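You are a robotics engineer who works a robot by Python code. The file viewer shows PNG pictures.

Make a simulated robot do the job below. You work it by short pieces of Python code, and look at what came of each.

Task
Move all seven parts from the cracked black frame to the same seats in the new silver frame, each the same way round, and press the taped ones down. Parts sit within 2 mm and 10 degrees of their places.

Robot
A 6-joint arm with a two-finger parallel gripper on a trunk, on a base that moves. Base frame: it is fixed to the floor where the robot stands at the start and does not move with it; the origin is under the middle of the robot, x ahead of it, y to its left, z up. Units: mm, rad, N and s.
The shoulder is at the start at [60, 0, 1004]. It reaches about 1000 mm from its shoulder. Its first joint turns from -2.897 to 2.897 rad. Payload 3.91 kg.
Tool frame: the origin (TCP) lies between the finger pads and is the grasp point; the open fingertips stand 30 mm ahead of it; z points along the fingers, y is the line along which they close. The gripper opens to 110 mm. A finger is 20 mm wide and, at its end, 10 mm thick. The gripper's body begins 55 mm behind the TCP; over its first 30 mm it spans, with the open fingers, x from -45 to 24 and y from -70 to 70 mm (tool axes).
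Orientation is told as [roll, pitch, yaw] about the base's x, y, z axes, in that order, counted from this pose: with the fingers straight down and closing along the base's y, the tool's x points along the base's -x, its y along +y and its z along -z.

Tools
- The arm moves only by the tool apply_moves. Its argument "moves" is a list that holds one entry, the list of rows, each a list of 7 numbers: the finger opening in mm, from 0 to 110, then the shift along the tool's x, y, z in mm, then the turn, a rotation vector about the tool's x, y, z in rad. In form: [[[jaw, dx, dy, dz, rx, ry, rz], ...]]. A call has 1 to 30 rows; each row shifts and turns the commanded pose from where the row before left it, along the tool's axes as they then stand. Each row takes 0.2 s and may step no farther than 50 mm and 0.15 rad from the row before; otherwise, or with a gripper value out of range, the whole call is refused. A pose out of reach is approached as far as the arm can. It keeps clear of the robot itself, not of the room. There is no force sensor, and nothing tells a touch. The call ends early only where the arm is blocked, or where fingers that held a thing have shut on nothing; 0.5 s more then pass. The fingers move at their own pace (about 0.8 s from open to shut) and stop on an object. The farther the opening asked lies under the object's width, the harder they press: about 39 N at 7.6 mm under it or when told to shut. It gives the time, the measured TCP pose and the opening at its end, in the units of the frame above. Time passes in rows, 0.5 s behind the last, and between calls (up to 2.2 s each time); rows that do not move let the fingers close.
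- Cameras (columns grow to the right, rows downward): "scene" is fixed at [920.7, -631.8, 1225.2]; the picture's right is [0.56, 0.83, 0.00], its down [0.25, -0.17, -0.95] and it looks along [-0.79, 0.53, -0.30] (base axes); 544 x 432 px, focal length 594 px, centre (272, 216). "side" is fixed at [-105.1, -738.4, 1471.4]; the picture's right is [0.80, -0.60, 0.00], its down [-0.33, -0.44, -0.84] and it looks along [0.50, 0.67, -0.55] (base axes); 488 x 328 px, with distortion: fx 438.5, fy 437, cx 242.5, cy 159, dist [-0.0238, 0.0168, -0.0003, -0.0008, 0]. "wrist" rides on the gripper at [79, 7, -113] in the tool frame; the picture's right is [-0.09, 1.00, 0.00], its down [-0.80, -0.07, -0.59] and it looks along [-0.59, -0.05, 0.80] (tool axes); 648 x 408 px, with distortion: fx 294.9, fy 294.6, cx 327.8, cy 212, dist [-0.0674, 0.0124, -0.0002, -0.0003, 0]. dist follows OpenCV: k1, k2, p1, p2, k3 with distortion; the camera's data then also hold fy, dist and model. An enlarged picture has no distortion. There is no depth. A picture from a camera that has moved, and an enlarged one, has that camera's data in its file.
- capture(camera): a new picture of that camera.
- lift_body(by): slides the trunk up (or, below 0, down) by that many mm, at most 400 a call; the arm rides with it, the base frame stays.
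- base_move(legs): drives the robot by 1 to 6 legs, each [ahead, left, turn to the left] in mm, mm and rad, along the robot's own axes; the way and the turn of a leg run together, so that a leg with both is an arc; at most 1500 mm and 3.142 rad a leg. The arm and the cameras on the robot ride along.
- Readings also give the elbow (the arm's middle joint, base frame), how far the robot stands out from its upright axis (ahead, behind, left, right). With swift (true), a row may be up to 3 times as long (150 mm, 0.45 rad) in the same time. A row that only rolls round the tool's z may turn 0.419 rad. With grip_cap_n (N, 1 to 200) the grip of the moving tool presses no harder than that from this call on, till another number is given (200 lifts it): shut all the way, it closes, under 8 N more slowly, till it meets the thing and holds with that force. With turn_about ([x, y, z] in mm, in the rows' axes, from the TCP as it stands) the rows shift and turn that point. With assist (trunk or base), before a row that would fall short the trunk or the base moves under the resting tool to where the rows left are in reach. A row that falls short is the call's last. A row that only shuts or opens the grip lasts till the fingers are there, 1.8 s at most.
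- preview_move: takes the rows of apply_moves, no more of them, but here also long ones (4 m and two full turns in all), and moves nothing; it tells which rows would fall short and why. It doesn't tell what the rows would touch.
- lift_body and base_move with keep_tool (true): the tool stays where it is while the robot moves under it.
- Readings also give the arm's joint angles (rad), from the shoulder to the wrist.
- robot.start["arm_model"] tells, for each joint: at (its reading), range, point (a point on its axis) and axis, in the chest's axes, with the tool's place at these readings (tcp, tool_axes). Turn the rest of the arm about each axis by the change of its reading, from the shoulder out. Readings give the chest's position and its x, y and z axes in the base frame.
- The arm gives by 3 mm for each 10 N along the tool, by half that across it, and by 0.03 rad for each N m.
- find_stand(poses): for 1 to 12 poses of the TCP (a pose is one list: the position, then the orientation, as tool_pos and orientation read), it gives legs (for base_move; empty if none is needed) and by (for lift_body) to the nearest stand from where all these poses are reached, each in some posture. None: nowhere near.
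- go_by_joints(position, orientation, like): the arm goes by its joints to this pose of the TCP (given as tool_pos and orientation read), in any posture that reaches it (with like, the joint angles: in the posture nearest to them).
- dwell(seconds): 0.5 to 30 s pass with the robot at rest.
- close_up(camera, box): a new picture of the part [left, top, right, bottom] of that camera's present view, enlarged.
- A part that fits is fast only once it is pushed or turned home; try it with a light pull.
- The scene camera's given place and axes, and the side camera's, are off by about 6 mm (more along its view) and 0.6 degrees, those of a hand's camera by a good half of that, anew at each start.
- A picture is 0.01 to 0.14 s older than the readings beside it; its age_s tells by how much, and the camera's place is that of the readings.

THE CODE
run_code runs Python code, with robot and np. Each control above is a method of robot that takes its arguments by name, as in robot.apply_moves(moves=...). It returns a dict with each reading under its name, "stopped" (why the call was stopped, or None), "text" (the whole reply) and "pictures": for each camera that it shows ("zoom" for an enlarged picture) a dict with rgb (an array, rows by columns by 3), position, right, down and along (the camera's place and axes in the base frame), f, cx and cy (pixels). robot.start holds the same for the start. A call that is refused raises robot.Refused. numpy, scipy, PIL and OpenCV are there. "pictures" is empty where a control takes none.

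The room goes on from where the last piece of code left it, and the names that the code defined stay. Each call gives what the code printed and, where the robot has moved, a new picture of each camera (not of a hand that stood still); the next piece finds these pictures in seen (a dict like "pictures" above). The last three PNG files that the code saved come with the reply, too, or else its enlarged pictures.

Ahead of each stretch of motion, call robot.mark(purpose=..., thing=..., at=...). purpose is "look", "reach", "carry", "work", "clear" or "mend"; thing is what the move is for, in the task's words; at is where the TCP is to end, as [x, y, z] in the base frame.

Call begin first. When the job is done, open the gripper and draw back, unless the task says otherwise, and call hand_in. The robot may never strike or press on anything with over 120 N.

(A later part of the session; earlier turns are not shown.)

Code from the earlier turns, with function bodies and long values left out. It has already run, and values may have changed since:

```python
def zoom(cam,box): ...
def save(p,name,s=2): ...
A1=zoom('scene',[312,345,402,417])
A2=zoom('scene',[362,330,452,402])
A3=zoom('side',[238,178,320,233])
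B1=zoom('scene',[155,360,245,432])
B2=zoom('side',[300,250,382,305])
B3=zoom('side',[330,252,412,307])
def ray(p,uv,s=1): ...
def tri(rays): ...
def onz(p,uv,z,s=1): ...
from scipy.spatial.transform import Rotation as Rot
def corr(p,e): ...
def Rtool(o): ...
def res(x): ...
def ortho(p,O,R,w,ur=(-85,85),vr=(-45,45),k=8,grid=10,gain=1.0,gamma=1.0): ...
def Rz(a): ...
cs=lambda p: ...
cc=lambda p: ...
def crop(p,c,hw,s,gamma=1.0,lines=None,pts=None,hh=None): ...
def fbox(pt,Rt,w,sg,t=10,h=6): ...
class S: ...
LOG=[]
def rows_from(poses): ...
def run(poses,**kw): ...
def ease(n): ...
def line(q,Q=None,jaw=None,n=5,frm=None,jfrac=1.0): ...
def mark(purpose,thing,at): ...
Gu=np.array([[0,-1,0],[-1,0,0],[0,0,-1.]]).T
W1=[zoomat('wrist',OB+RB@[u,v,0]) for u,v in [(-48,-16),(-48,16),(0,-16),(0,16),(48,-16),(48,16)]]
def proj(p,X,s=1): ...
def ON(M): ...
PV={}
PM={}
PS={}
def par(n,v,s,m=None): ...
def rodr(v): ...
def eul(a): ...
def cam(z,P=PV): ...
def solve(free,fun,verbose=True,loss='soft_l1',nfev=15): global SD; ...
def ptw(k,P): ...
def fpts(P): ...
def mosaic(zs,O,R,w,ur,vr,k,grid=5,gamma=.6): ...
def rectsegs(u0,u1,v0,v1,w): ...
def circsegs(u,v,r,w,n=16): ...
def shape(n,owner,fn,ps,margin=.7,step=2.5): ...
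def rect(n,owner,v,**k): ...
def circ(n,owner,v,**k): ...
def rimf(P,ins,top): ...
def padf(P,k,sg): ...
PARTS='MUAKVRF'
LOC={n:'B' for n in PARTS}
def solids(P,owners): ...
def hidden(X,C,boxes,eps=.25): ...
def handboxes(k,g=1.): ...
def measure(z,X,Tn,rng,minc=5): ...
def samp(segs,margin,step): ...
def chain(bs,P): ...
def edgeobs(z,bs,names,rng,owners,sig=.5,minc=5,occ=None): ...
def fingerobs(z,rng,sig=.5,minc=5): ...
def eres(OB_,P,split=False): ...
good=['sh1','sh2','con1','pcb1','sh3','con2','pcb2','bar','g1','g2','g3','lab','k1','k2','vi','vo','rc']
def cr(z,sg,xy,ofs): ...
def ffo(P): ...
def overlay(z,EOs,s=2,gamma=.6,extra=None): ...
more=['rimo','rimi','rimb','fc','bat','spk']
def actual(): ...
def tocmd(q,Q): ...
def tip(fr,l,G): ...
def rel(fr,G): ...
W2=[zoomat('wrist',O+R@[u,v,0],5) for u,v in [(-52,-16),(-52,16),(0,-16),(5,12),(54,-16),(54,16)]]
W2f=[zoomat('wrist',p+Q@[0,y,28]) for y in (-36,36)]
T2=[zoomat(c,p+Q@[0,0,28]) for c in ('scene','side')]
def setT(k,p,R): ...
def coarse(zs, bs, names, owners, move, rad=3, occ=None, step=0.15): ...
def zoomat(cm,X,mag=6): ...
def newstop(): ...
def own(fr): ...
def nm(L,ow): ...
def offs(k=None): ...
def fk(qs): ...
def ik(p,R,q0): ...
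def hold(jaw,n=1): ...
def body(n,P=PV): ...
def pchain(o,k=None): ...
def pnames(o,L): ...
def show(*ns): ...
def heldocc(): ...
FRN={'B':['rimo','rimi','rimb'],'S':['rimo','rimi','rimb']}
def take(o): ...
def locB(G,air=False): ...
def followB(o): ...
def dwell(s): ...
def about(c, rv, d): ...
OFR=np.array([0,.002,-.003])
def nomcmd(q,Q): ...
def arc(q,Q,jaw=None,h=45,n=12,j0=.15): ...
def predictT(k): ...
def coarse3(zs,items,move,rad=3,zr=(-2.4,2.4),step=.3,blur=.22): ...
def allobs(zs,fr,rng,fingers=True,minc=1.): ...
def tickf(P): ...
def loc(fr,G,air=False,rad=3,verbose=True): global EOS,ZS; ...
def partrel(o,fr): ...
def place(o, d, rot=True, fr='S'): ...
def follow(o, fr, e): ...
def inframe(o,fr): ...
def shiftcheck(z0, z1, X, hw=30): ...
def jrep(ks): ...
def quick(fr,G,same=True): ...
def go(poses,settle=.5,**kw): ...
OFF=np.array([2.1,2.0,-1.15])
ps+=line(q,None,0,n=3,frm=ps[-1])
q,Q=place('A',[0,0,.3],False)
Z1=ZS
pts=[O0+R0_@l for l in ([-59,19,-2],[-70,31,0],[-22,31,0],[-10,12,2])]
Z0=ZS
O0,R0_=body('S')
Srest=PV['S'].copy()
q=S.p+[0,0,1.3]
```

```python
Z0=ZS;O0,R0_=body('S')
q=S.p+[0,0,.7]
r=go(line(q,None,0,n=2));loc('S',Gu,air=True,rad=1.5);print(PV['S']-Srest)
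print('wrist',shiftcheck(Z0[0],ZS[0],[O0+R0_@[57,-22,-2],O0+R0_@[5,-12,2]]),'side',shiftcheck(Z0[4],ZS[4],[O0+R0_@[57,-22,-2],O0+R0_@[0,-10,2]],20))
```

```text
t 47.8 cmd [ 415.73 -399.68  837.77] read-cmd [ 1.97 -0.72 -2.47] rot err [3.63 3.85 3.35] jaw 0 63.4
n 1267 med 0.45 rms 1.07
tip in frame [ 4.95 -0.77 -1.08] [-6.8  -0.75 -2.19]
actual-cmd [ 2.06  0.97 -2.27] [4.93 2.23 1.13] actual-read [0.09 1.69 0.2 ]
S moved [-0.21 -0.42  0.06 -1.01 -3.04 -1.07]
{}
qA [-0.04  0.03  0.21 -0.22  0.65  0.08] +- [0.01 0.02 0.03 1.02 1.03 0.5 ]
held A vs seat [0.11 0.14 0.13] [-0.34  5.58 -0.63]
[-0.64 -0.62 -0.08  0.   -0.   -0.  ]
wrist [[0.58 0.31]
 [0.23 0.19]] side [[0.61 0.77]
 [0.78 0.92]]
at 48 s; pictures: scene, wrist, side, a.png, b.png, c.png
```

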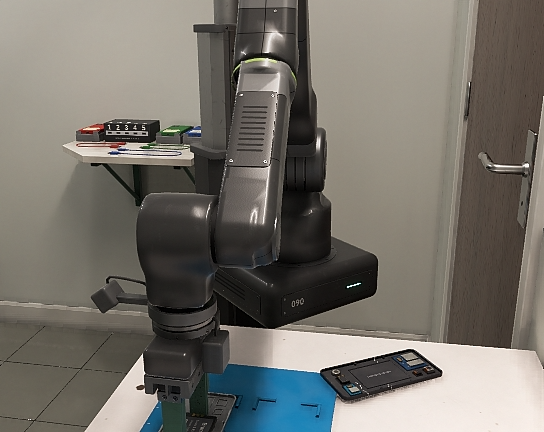

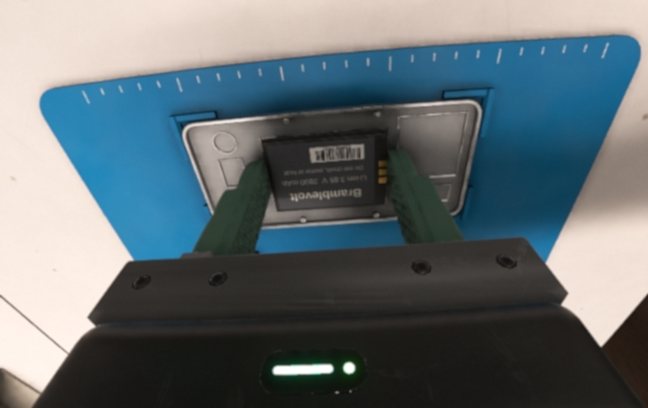

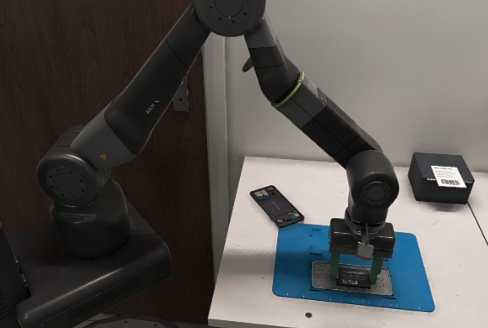

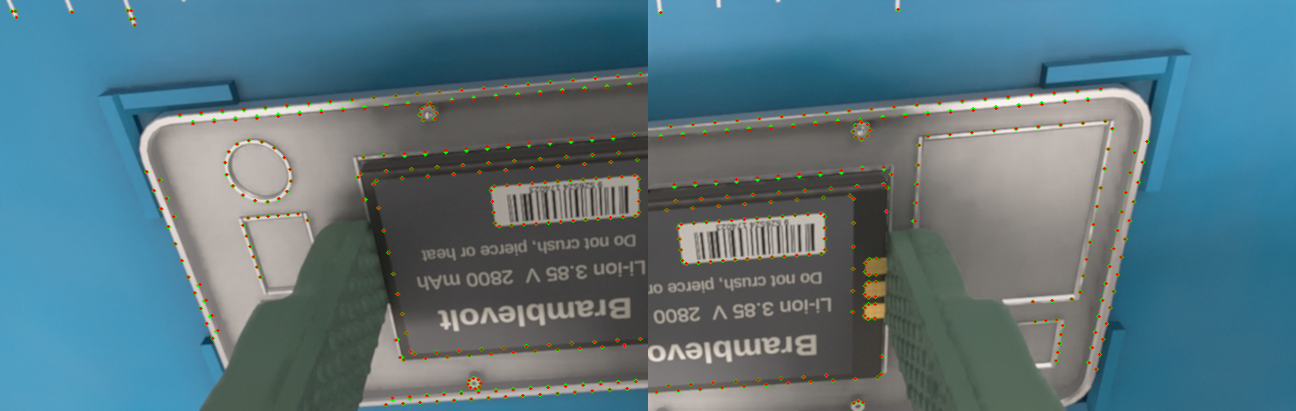

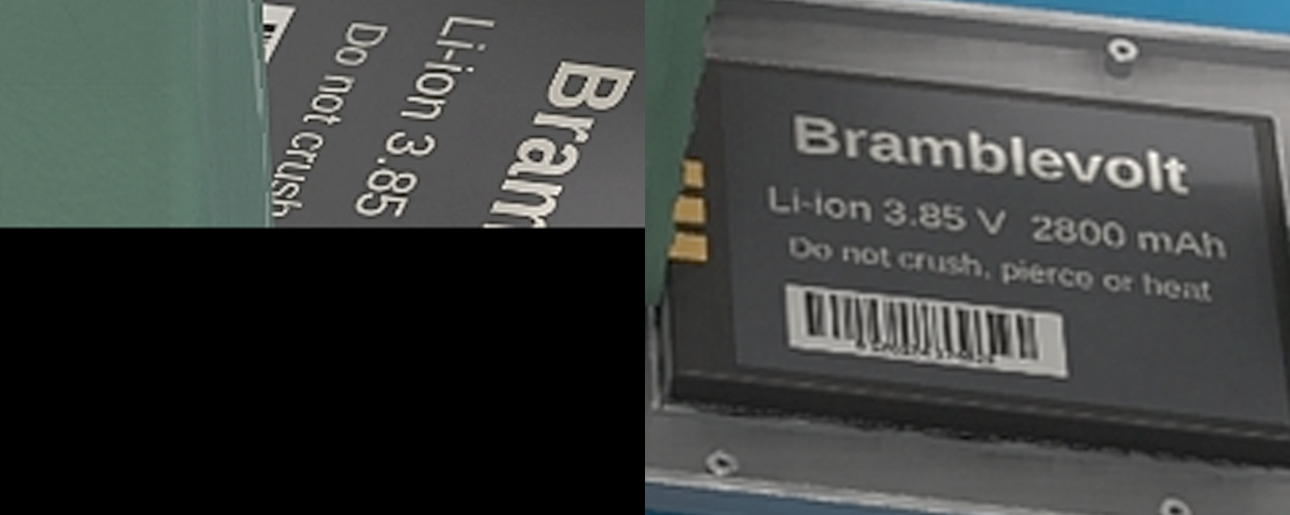

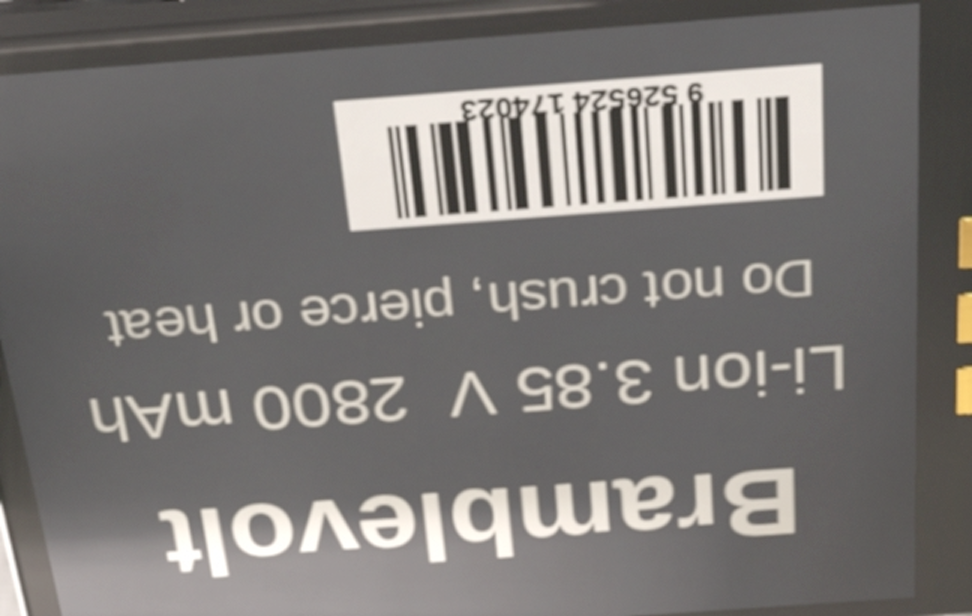

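```python
mark('clear','battery',S.p)
def drop(o,fr='S'):
    e,rv=partrel(o,fr);LOC[o]=fr;PV['q'+o]=np.r_[e[:2],0,0,0,rv[2]/1000]
drop('A');PV['S'][2]=806.64;PV['S'][3:5]=0
r=go(hold(64.6,1))
loc('S',Gu,rad=2.1)
```

```text
t 49.1 cmd [ 415.73 -399.68  837.77] read-cmd [ 1.07 -1.02 -1.47] rot err [2.21 1.02 3.37] jaw 64.6 68.7
n 1353 med 0.49 rms 0.98
tip in frame [ 4.54 -0.76 -0.7 ] [-4.02 -5.66 -2.76]
actual-cmd [ 1.47  1.42 -1.82] [ 2.52 -0.17  1.48] actual-read [ 0.4   2.44 -0.35]
S moved [-0.23  0.08  0.01  0.08  0.04  0.91]
{'A': [0.19, -0.11, 0.29]}
at 49 s; pictures: scene, wrist, side, a.png, b.png, c.png
```

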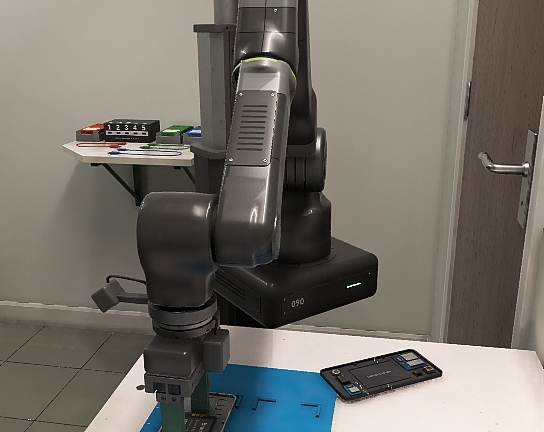

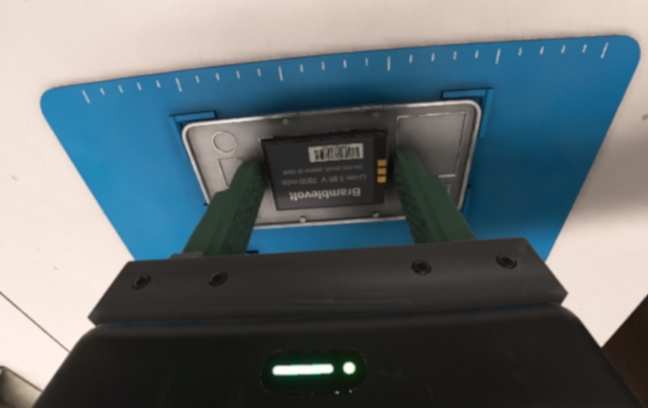

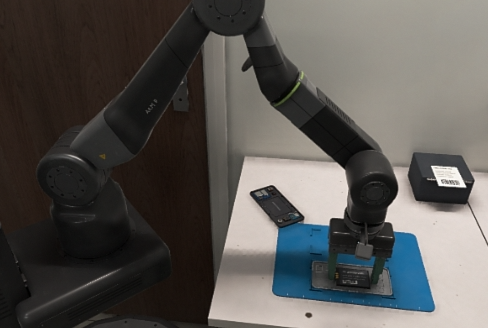

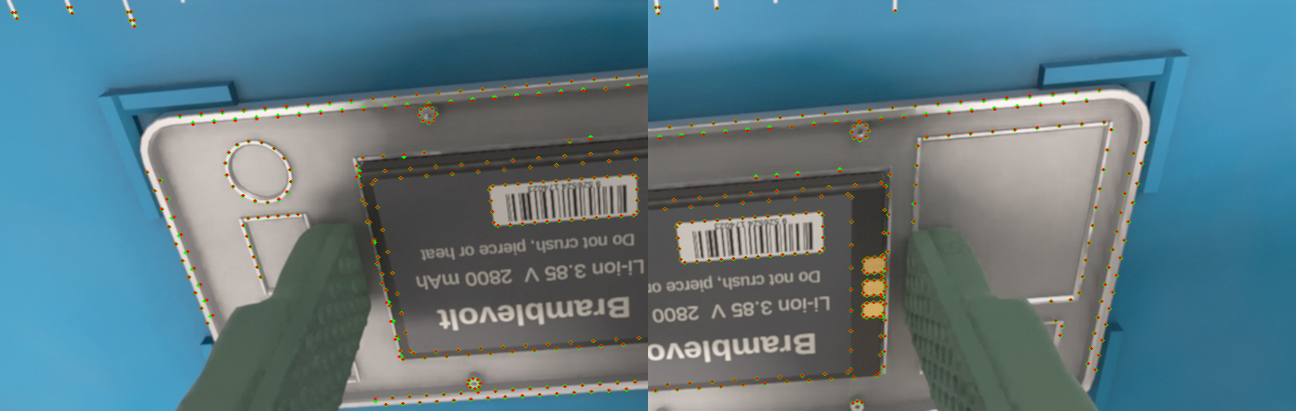

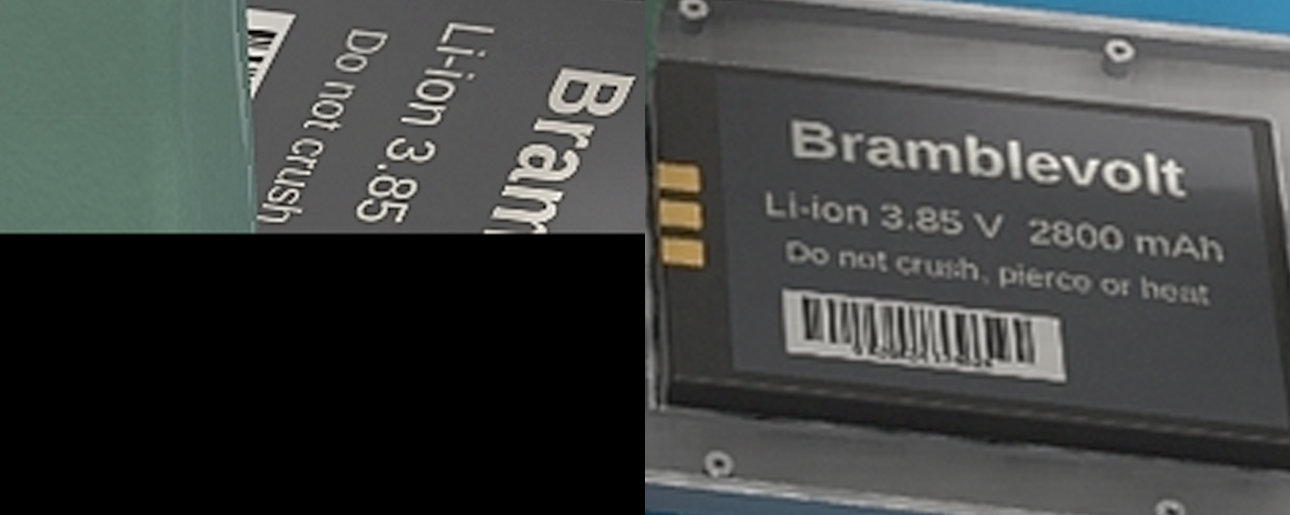

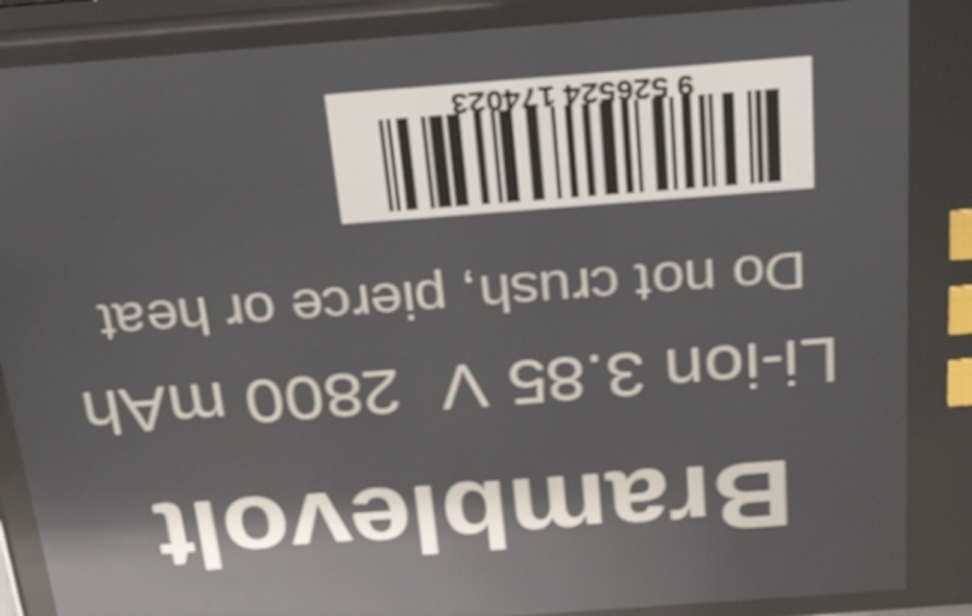

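```python
dwell(.5);setT(len(LOG),*body('T%d'%(len(LOG)-1)))
O,R=body('B')
a=zoomat('scene',O+R@[40,0,0]);b=zoomat('scene',O+R@[-35,0,0])
save((255*(a['rgb']/255.)**.6),'a.png');save((255*(b['rgb']/255.)**.6),'b.png')
```

```text
49.6 [415.8, -400.0, 835.9] 63.6
at 50 s; pictures: scene, wrist, side, a.png, b.png
```

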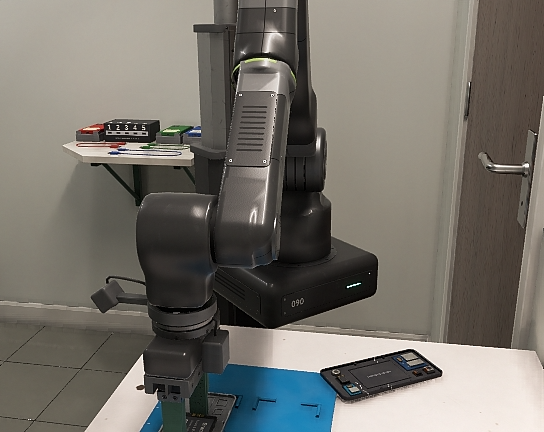

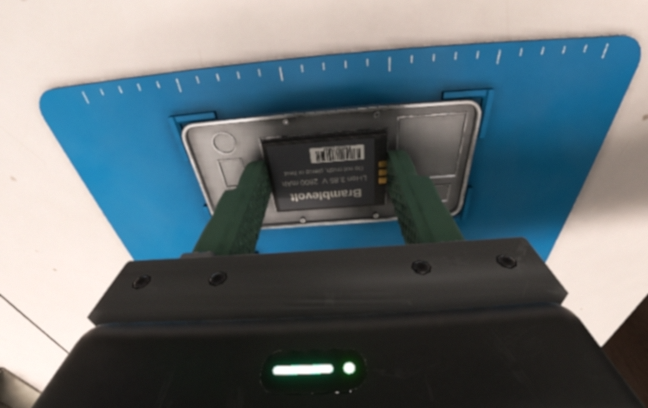

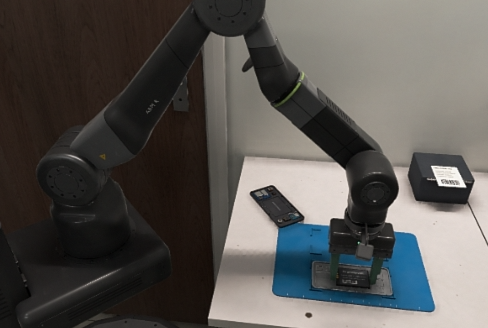

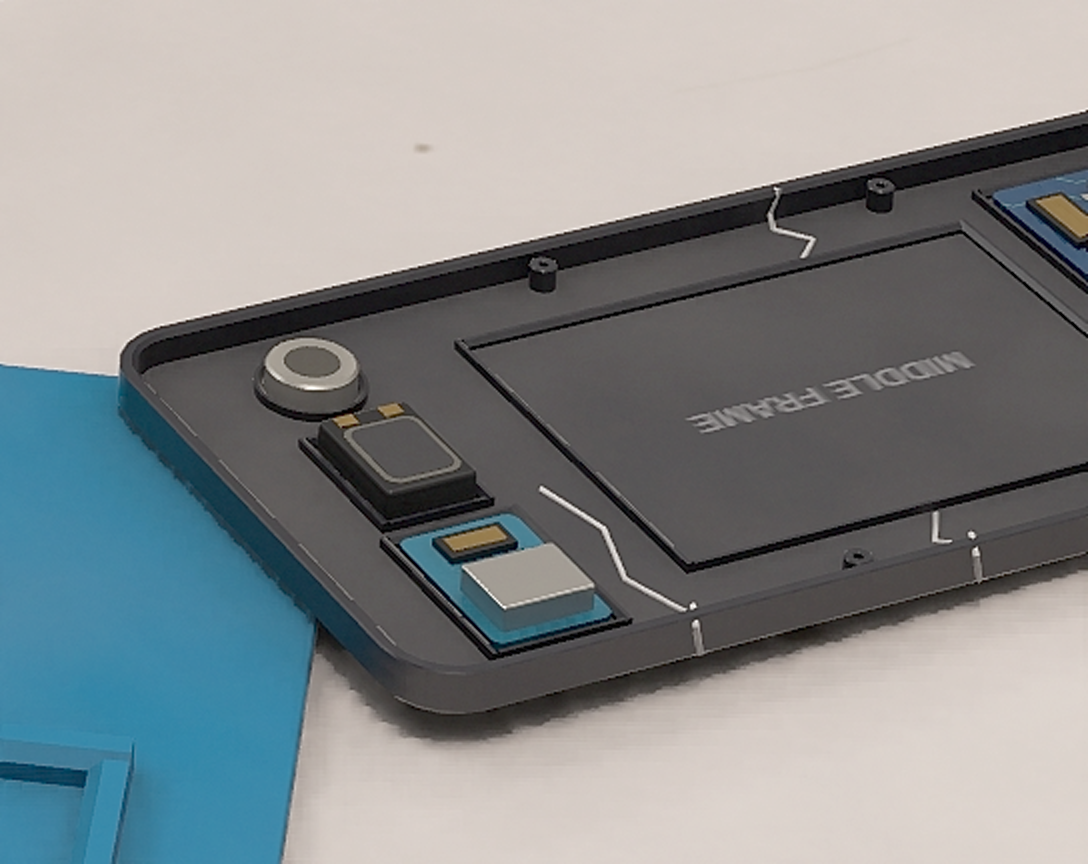

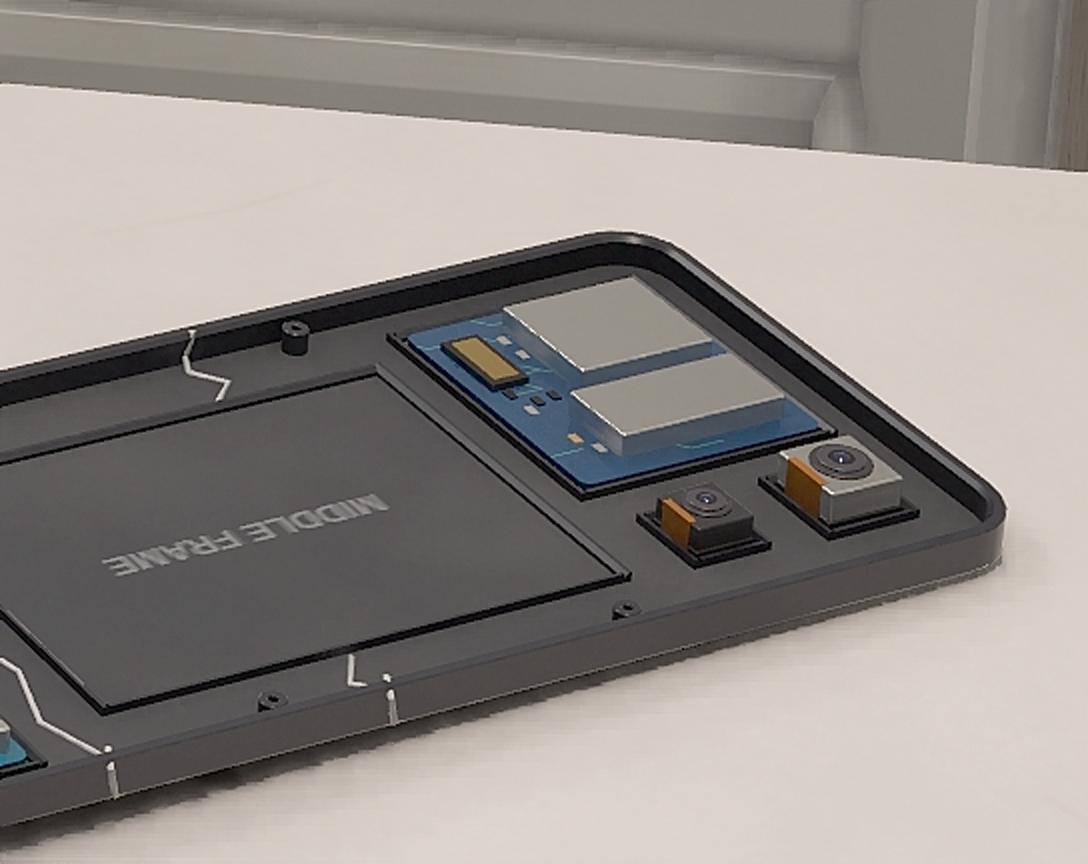

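```python
OFFS={'B':(np.array([1.7,2.6,-1.0]),np.array([0,.002,-.0035])),'S':(np.array([2.1,1.8,-1.1]),np.array([.001,.0025,.0025]))}
def station(fr):
    global OFF,OFR
    OFF,OFR=OFFS[fr]
def locfixed(fr='B',air=False):
    O,R=body(fr);ow=own(fr);zf=[zoomat('scene',O+R@[u,0,0]) for u in (-35,40)]+[zoomat('side',O)];B0=PV[fr].copy()
    PM[fr]=PV[fr].copy();PS[fr]=np.array([2,2,2,.03,.03,.03] if air else [1,1,.1,.003,.001,.02])
    keep=lambda L:[o for o in L if o['bs'][0]==fr]
    coarse3(zf,keep(allobs(zf,fr,2,False,-1)),fr,3,(0,0))
    for o in ow: PM['q'+o]=PV['q'+o]*[1,1,0,0,0,1];PS['q'+o]=np.array([.15,.15,.01,.0005,.0005,.015])
    for rng in (4,3,2):
        EO=keep(allobs(zf,fr,rng,False));solve([fr]+['q'+o for o in ow],lambda P:eres(EO,P)*min(1,2/rng),verbose=rng==2,nfev=5)
    print(fr,'moved',(PV[fr]-B0)*[1,1,1,1e3,1e3,1e3],{o:list(np.round(PV['q'+o][[0,1,5]]*[1,1,1e3],2).tolist()) for o in ow})
for o in 'KV':PV['q'+o][:]=0
locfixed()
mark('clear','battery',S.p)
r=go(hold(67.5,1),grip_cap_n=30,settle=0)
station('B');mark('reach','speaker',tip('B',[56.7,-4.2,-.9],Gu)[0])
q,Q=nomcmd(*tip('B',[56.7,-4.2,4],Gu))
r=go(arc(q,Q,13.6,h=40));loc('B',Gu)
```

```text
n 1111 med 0.41 rms 0.85
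B moved [ 0.46 -0.08 -0.04  0.99 -0.65  1.23] {'M': [-0.43, 0.04, 1.55], 'U': [0.01, 0.04, -1.24], 'K': [0.07, -0.08, -8.82], 'V': [-0.09, -0.01, -0.14], 'R': [0.19, 0.04, -11.94], 'F': [0.15, 0.17, 0.62]}
t 50.4 cmd [ 415.73 -399.68  837.77] read-cmd [-0.03 -0.72 -1.87] rot err [5.75 3.13 1.36] jaw 67.5 67.5
t 54.5 cmd [ 431.29 -191.94  841.84] read-cmd [ 1.51  0.84 -1.24] rot err [4.2  1.69 6.05] jaw 13.6 13.5
n 1344 med 0.38 rms 0.9
tip in frame [57.01 -3.44  4.32] [1.41 2.76 8.98]
actual-cmd [ 2.33  2.08 -0.74] [2.94 0.15 5.64] actual-read [0.82 1.24 0.5 ]
B moved [-0.    0.01 -0.04  0.11  0.48  0.12]
{'M': [-0.4, 0.03, 0.06], 'U': [0.02, -0.03, -0.82], 'K': [0.17, 0.03, -36.9], 'V': [-0.04, 0.01, 0.31], 'R': [0.21, 0.03, -13.94], 'F': [0.19, 0.19, -0.81]}
at 54 s; pictures: scene, wrist, side, a.png, b.png, c.png
```

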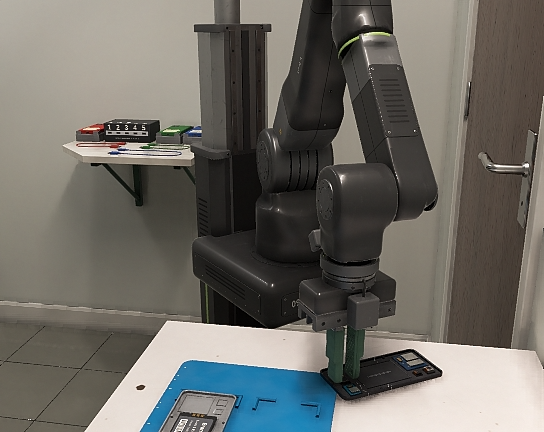

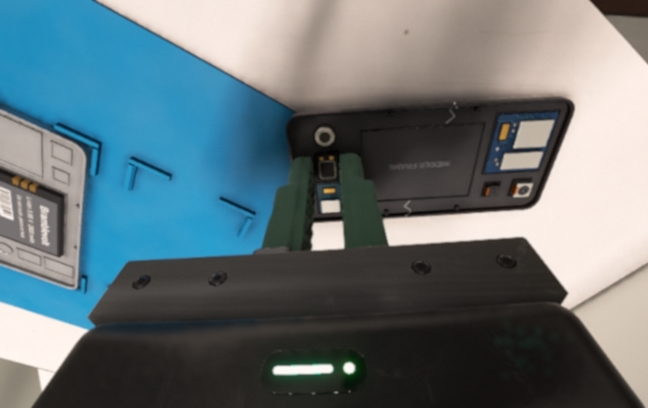

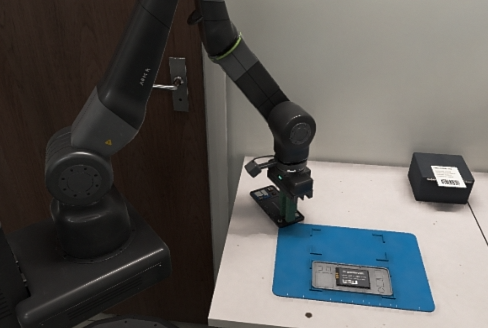

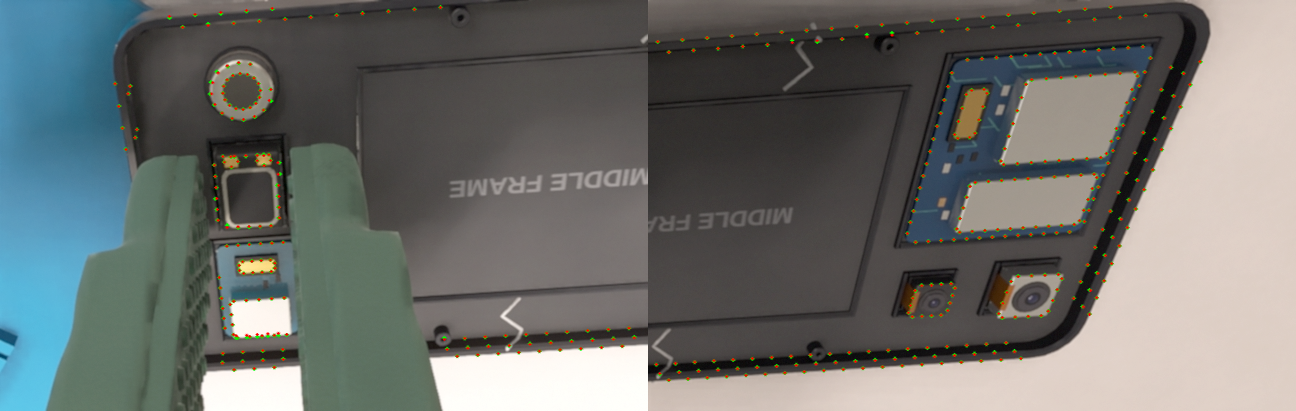

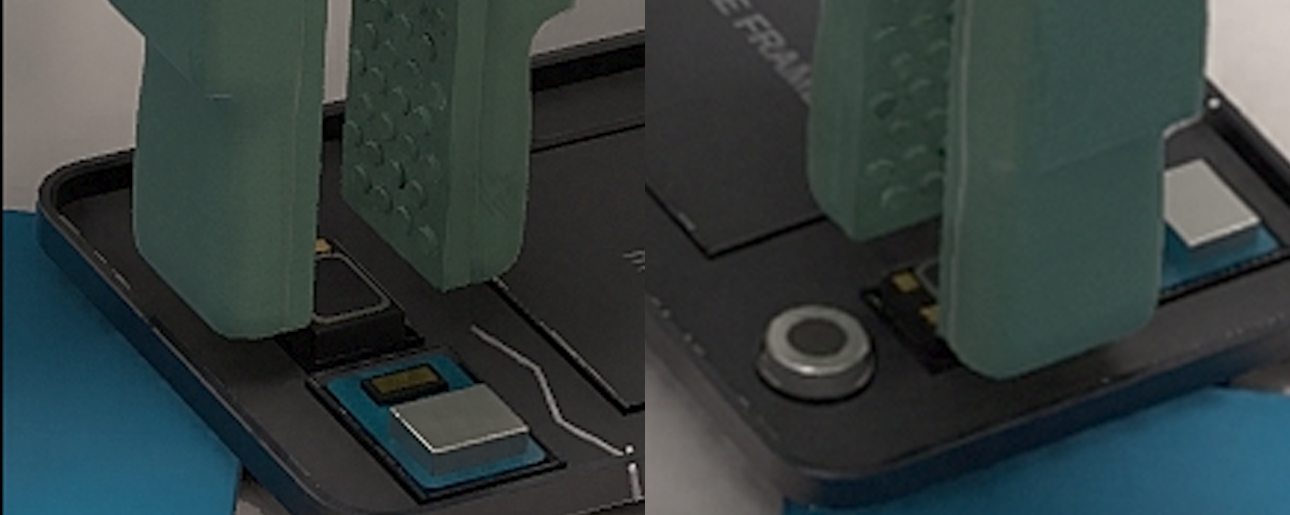

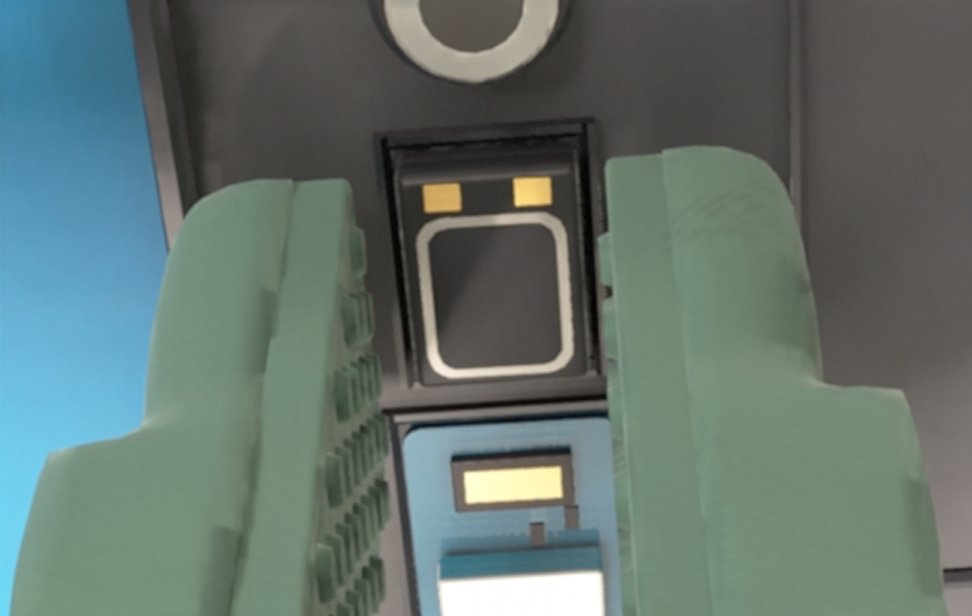

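```python
rect('kro','K',[52.15,61.45,-8.75,2.6,1.3],margin=2.5,step=1.5);rect('kri','K',[52.85,60.7,-8.05,1.9,1.3],margin=2,step=1.5)
circ('rl','R',[-59.5,18.73,3.35,2.3]);circ('fl','F',[-41.4,18.7,1.15,2.0]);rect('ff','F',[-38.45,-37.4,16.3,21.0,1.2],margin=.7,step=1.2);rect('rf','R',[-55.5,-54.5,15.9,21.5,2.1],margin=.7,step=1.2)
new=['kro','kri','rl','fl','ff','rf']
for rng in (3,2):
    EO=[]
    for z in [A1,A2,A3]+W1+W2+W2f+T2: EO+=edgeobs(z,('B0',),new,rng if z['cam']=='wrist' else 2,PARTS,minc=3)
    solve(new,lambda P:eres(EO,P))
show(*new);good+=new;more.remove('spk');more.remove('bat');PV['spk'][:4]=[51.55,61.95,-11.4,3.1];PV['qK'][:]=0
FRN['B']=['rimo','rimi','rimb','seatA']
loc('B',Gu,rad=.9)
p,Q=actual();z=ZS[2];save(crop(cam(z),(324,205),324,2,.7,fbox(p,Q,13.5,1)+fbox(p,Q,13.5,-1),hh=205),'c.png',1)
z=zoomat('scene',p+30*Q[:,2]);save(crop(cam(z),proj(cam(z),p+24*Q[:,2]),120,5,.7,fbox(p,Q,13.5,1)+fbox(p,Q,13.5,-1),hh=80),'b.png',1)
```

```text
n 494 med 0.35 rms 0.97
n 493 med 0.36 rms 0.94
kro [52.18 61.37 -8.58  2.68  1.32] +- [0.02 0.01 0.01 0.02 0.02]
kri [52.87 60.71 -7.9   2.    1.35] +- [0.02 0.01 0.01 0.02 0.02]
rl [-59.56  18.7    3.46   2.13] +- [0.02 0.02 0.02 0.04]
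fl [-41.48  18.65   1.12   1.96] +- [0.02 0.02 0.01 0.03]
ff [-38.48 -37.52  16.31  20.96   1.26] +- [0.02 0.02 0.05 0.05 0.03]
rf [-55.74 -54.64  15.83  21.63   2.02] +- [0.03 0.03 0.06 0.07 0.04]
n 1684 med 0.37 rms 0.89
tip in frame [57.04 -3.43  4.3 ] [1.09 3.06 9.06]
actual-cmd [ 2.37  2.06 -0.76] [3.33 0.5  5.79] actual-read [0.86 1.22 0.47]
B moved [ 0.01  0.03 -0.01 -0.1   0.02  0.08]
{'M': [-0.37, 0.03, -0.12], 'U': [0.05, -0.03, -0.63], 'K': [-0.03, -0.01, -1.83], 'V': [-0.02, 0.03, 1.23], 'R': [0.26, 0.03, -16.54], 'F': [0.21, 0.18, -2.58]}
at 54 s; pictures: a.png, c.png, b.png
```

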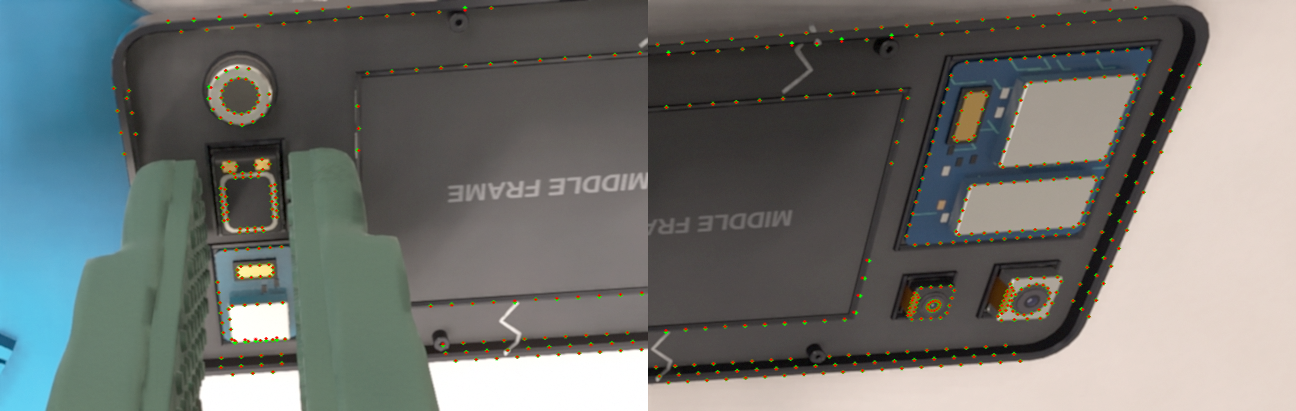

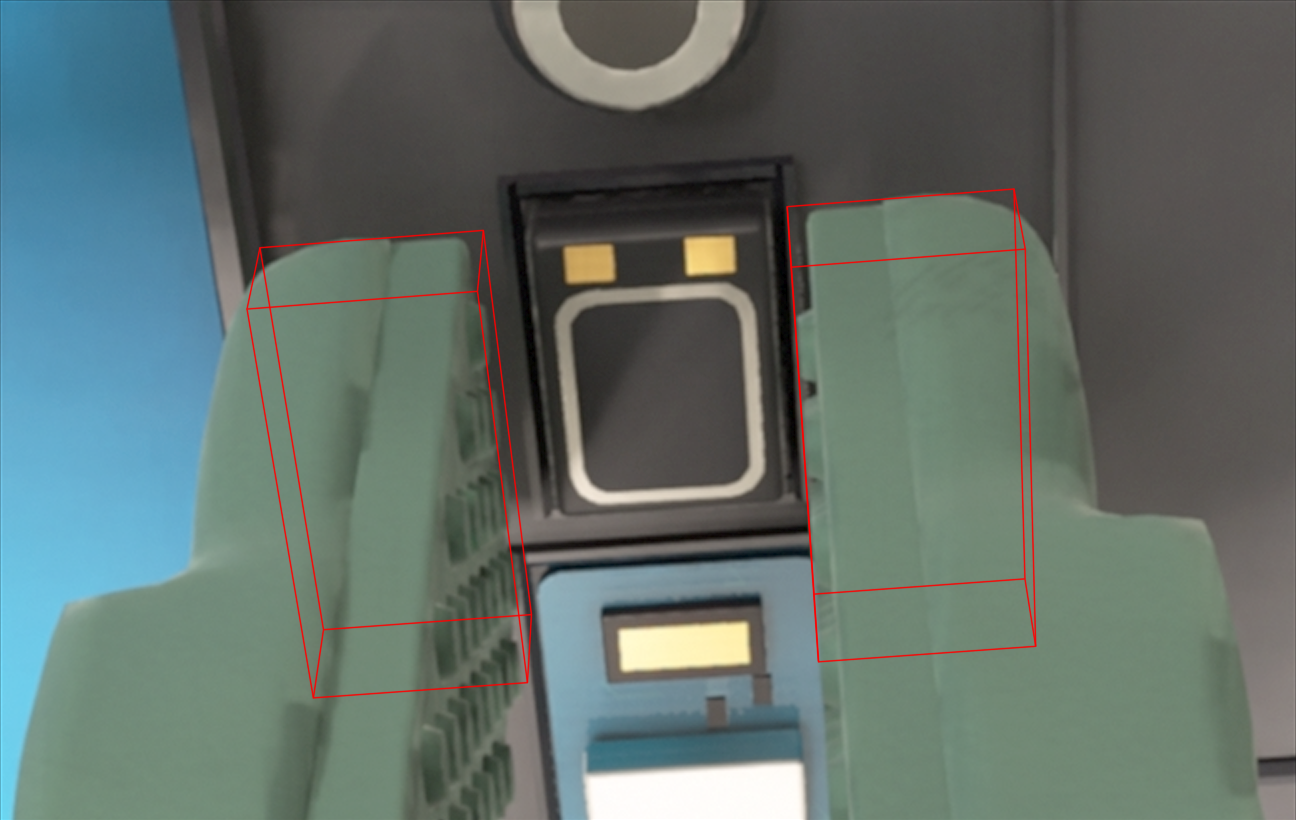

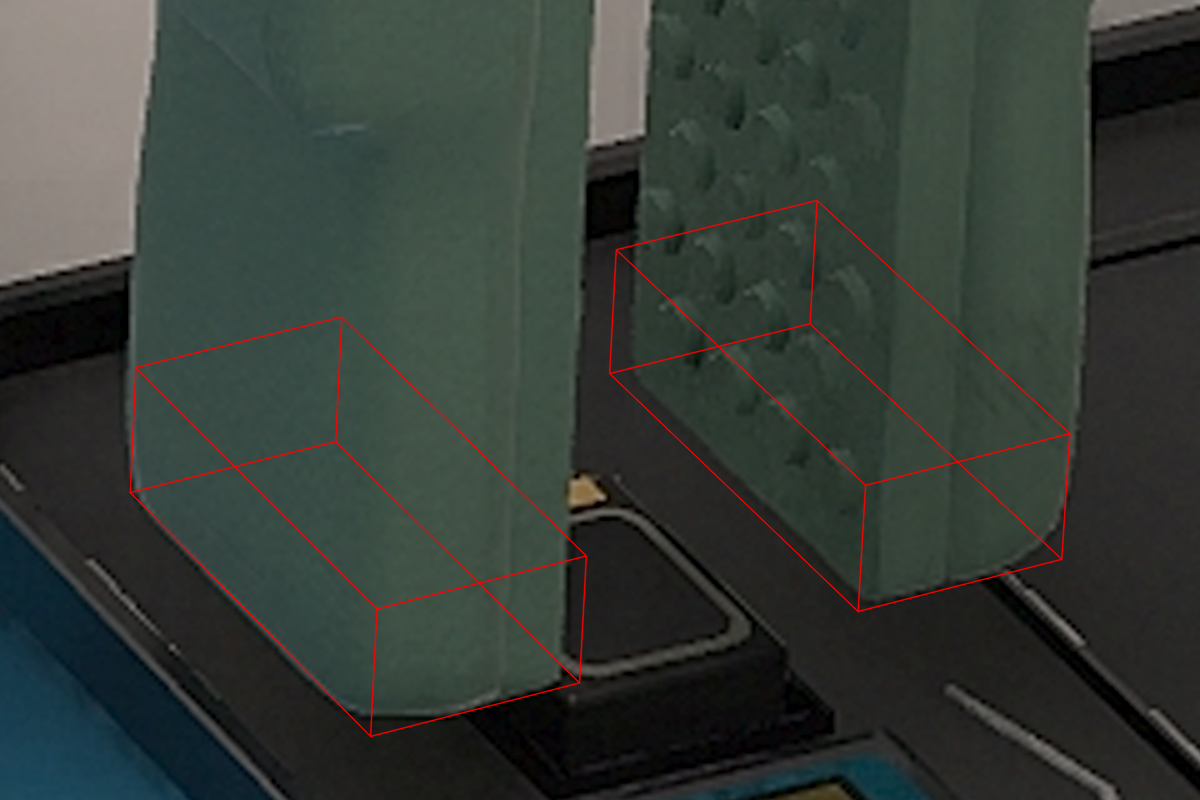

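```python
def tipto(fr,l):
    O,R=body(fr);p,Q=actual();return S.p+(O+R@np.array(l,float))-(p+30*Q[:,2])
r=go(line(tipto('B',[56.75,-4.0,-.7]),None,13.6,n=3));loc('B',Gu,rad=2.1)
```

```text
t 55.8 cmd [ 430.76 -191.66  836.83] read-cmd [ 0.64 -0.24 -0.03] rot err [4.2  1.69 6.05] jaw 13.6 13.5
n 1641 med 0.36 rms 0.85
tip in frame [57.02 -4.19 -0.34] [1.21 3.19 9.22]
actual-cmd [ 2.12  1.83 -0.37] [3.24 0.77 5.8 ] actual-read [ 1.47  2.06 -0.34]
B moved [-0.02 -0.02  0.01 -0.36 -0.27 -0.15]
{'M': [-0.36, 0.03, 0.25], 'U': [0.07, -0.03, -1.79], 'K': [-0.02, 0.02, -1.08], 'V': [-0.02, 0.05, 2.66], 'R': [0.26, 0.03, -16.98], 'F': [0.23, 0.18, -1.53]}
at 56 s; pictures: scene, wrist, side, a.png, b.png, c.png
```

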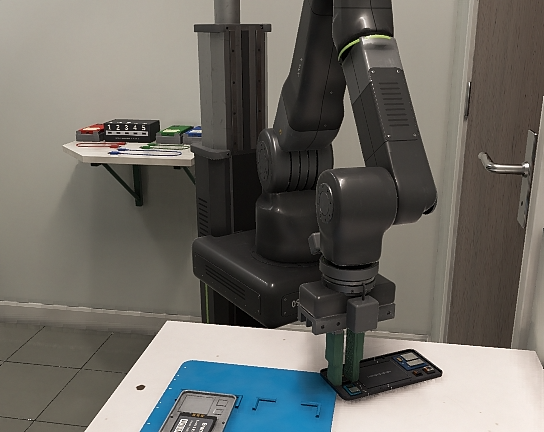

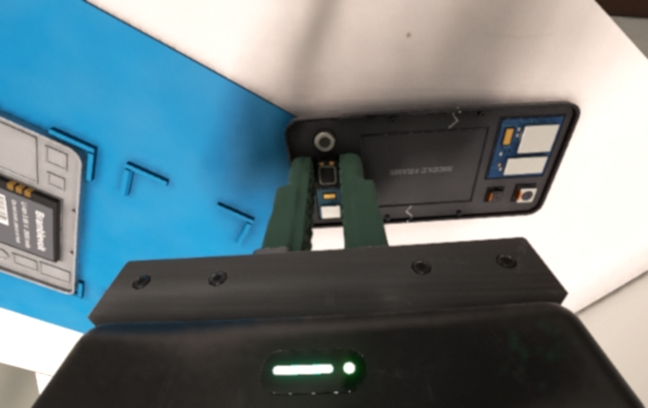

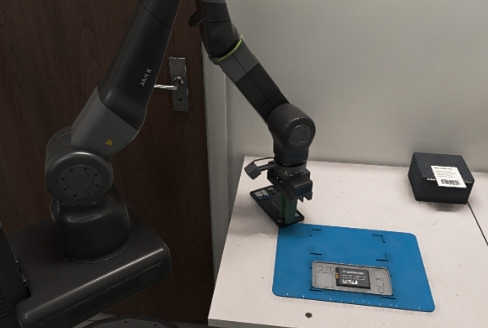

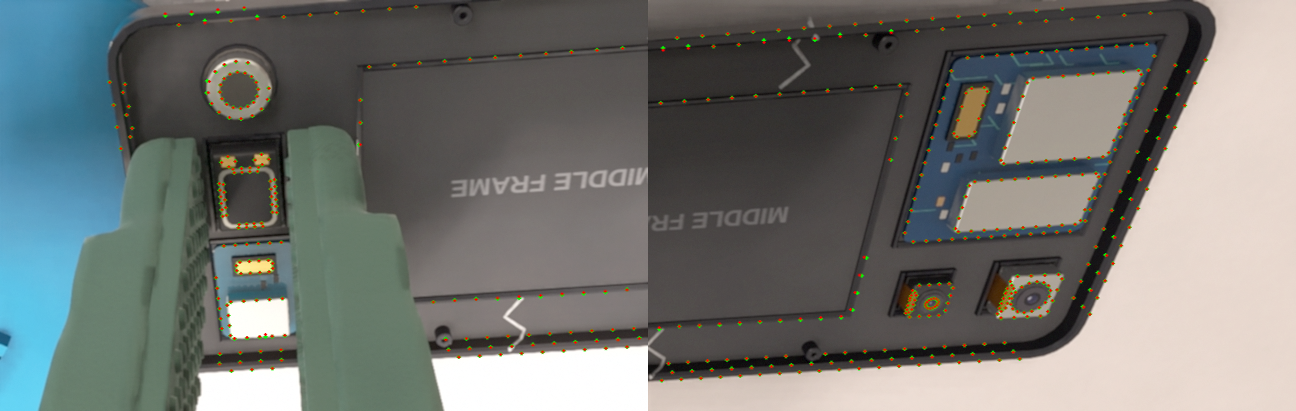

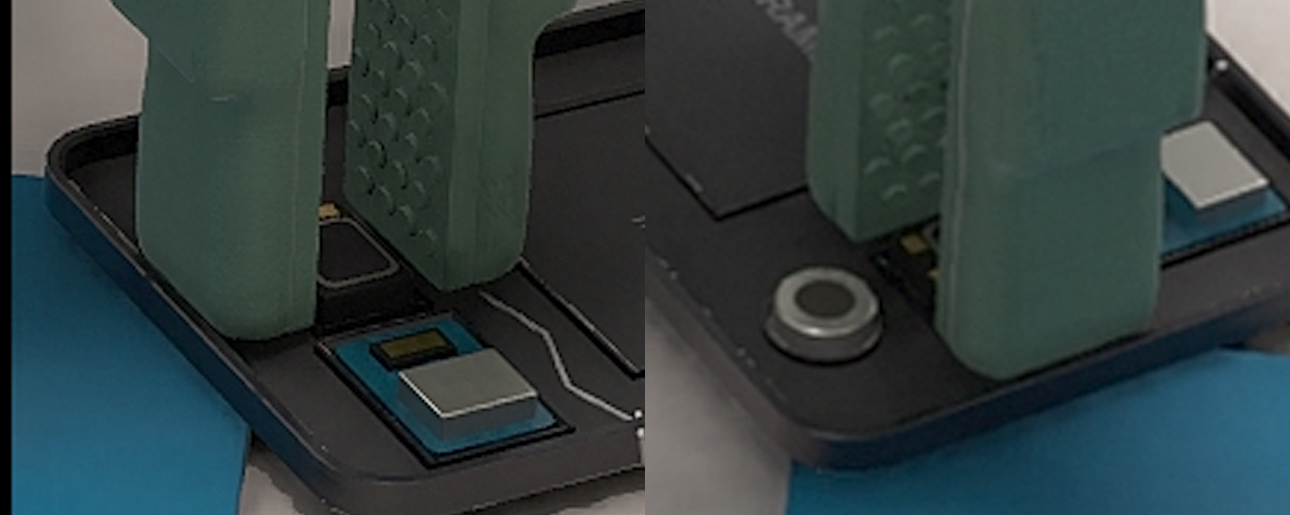

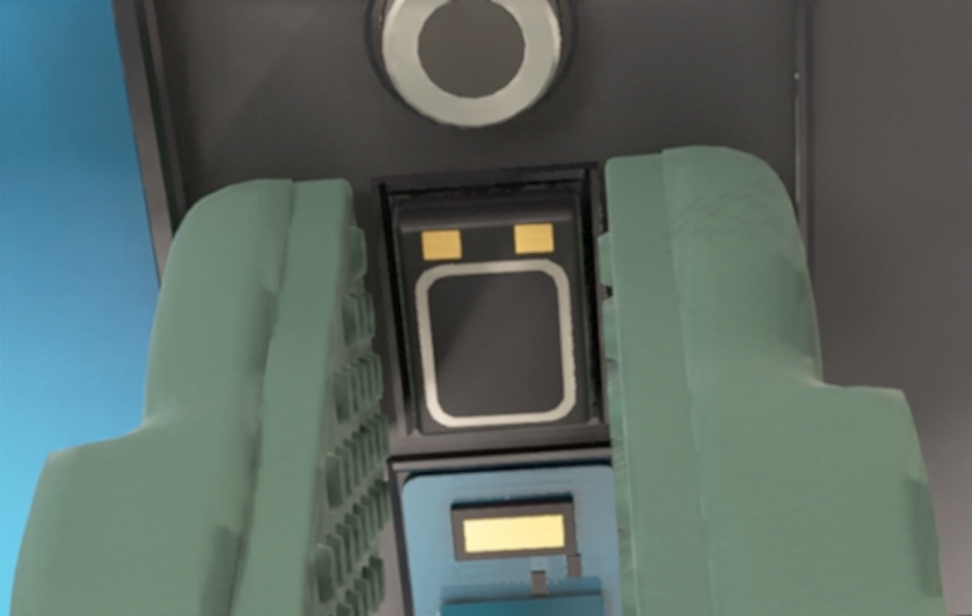

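```python
q=tipto('B',[56.8,-4.2,-.95])
r=go([(q,S.R,13.6),(q,S.R,0)],grip_cap_n=7.5);loc('B',Gu,rad=2.1)
```

```text
t 57.2 cmd [ 430.78 -191.46  836.22] read-cmd [ 2.22 -0.34  0.08] rot err [ 4.2   1.67 -2.95] jaw 0 10.8
n 1610 med 0.38 rms 0.88
tip in frame [56.71 -3.31 -1.03] [0.41 4.12 2.1 ]
actual-cmd [ 2.9   1.12 -0.43] [ 4.03  1.04 -2.85] actual-read [ 0.68  1.45 -0.51]
B moved [-0.04 -0.63  0.01  0.22 -0.21 -1.52]
{'M': [-0.13, 0.06, 4.25], 'U': [0.04, -0.04, 1.25], 'K': [-0.09, 0.06, -2.21], 'V': [-0.02, 0.05, 3.6], 'R': [0.63, 0.44, -14.93], 'F': [-0.08, 0.27, -4.38]}
at 57 s; pictures: scene, wrist, side, a.png, b.png, c.png
```

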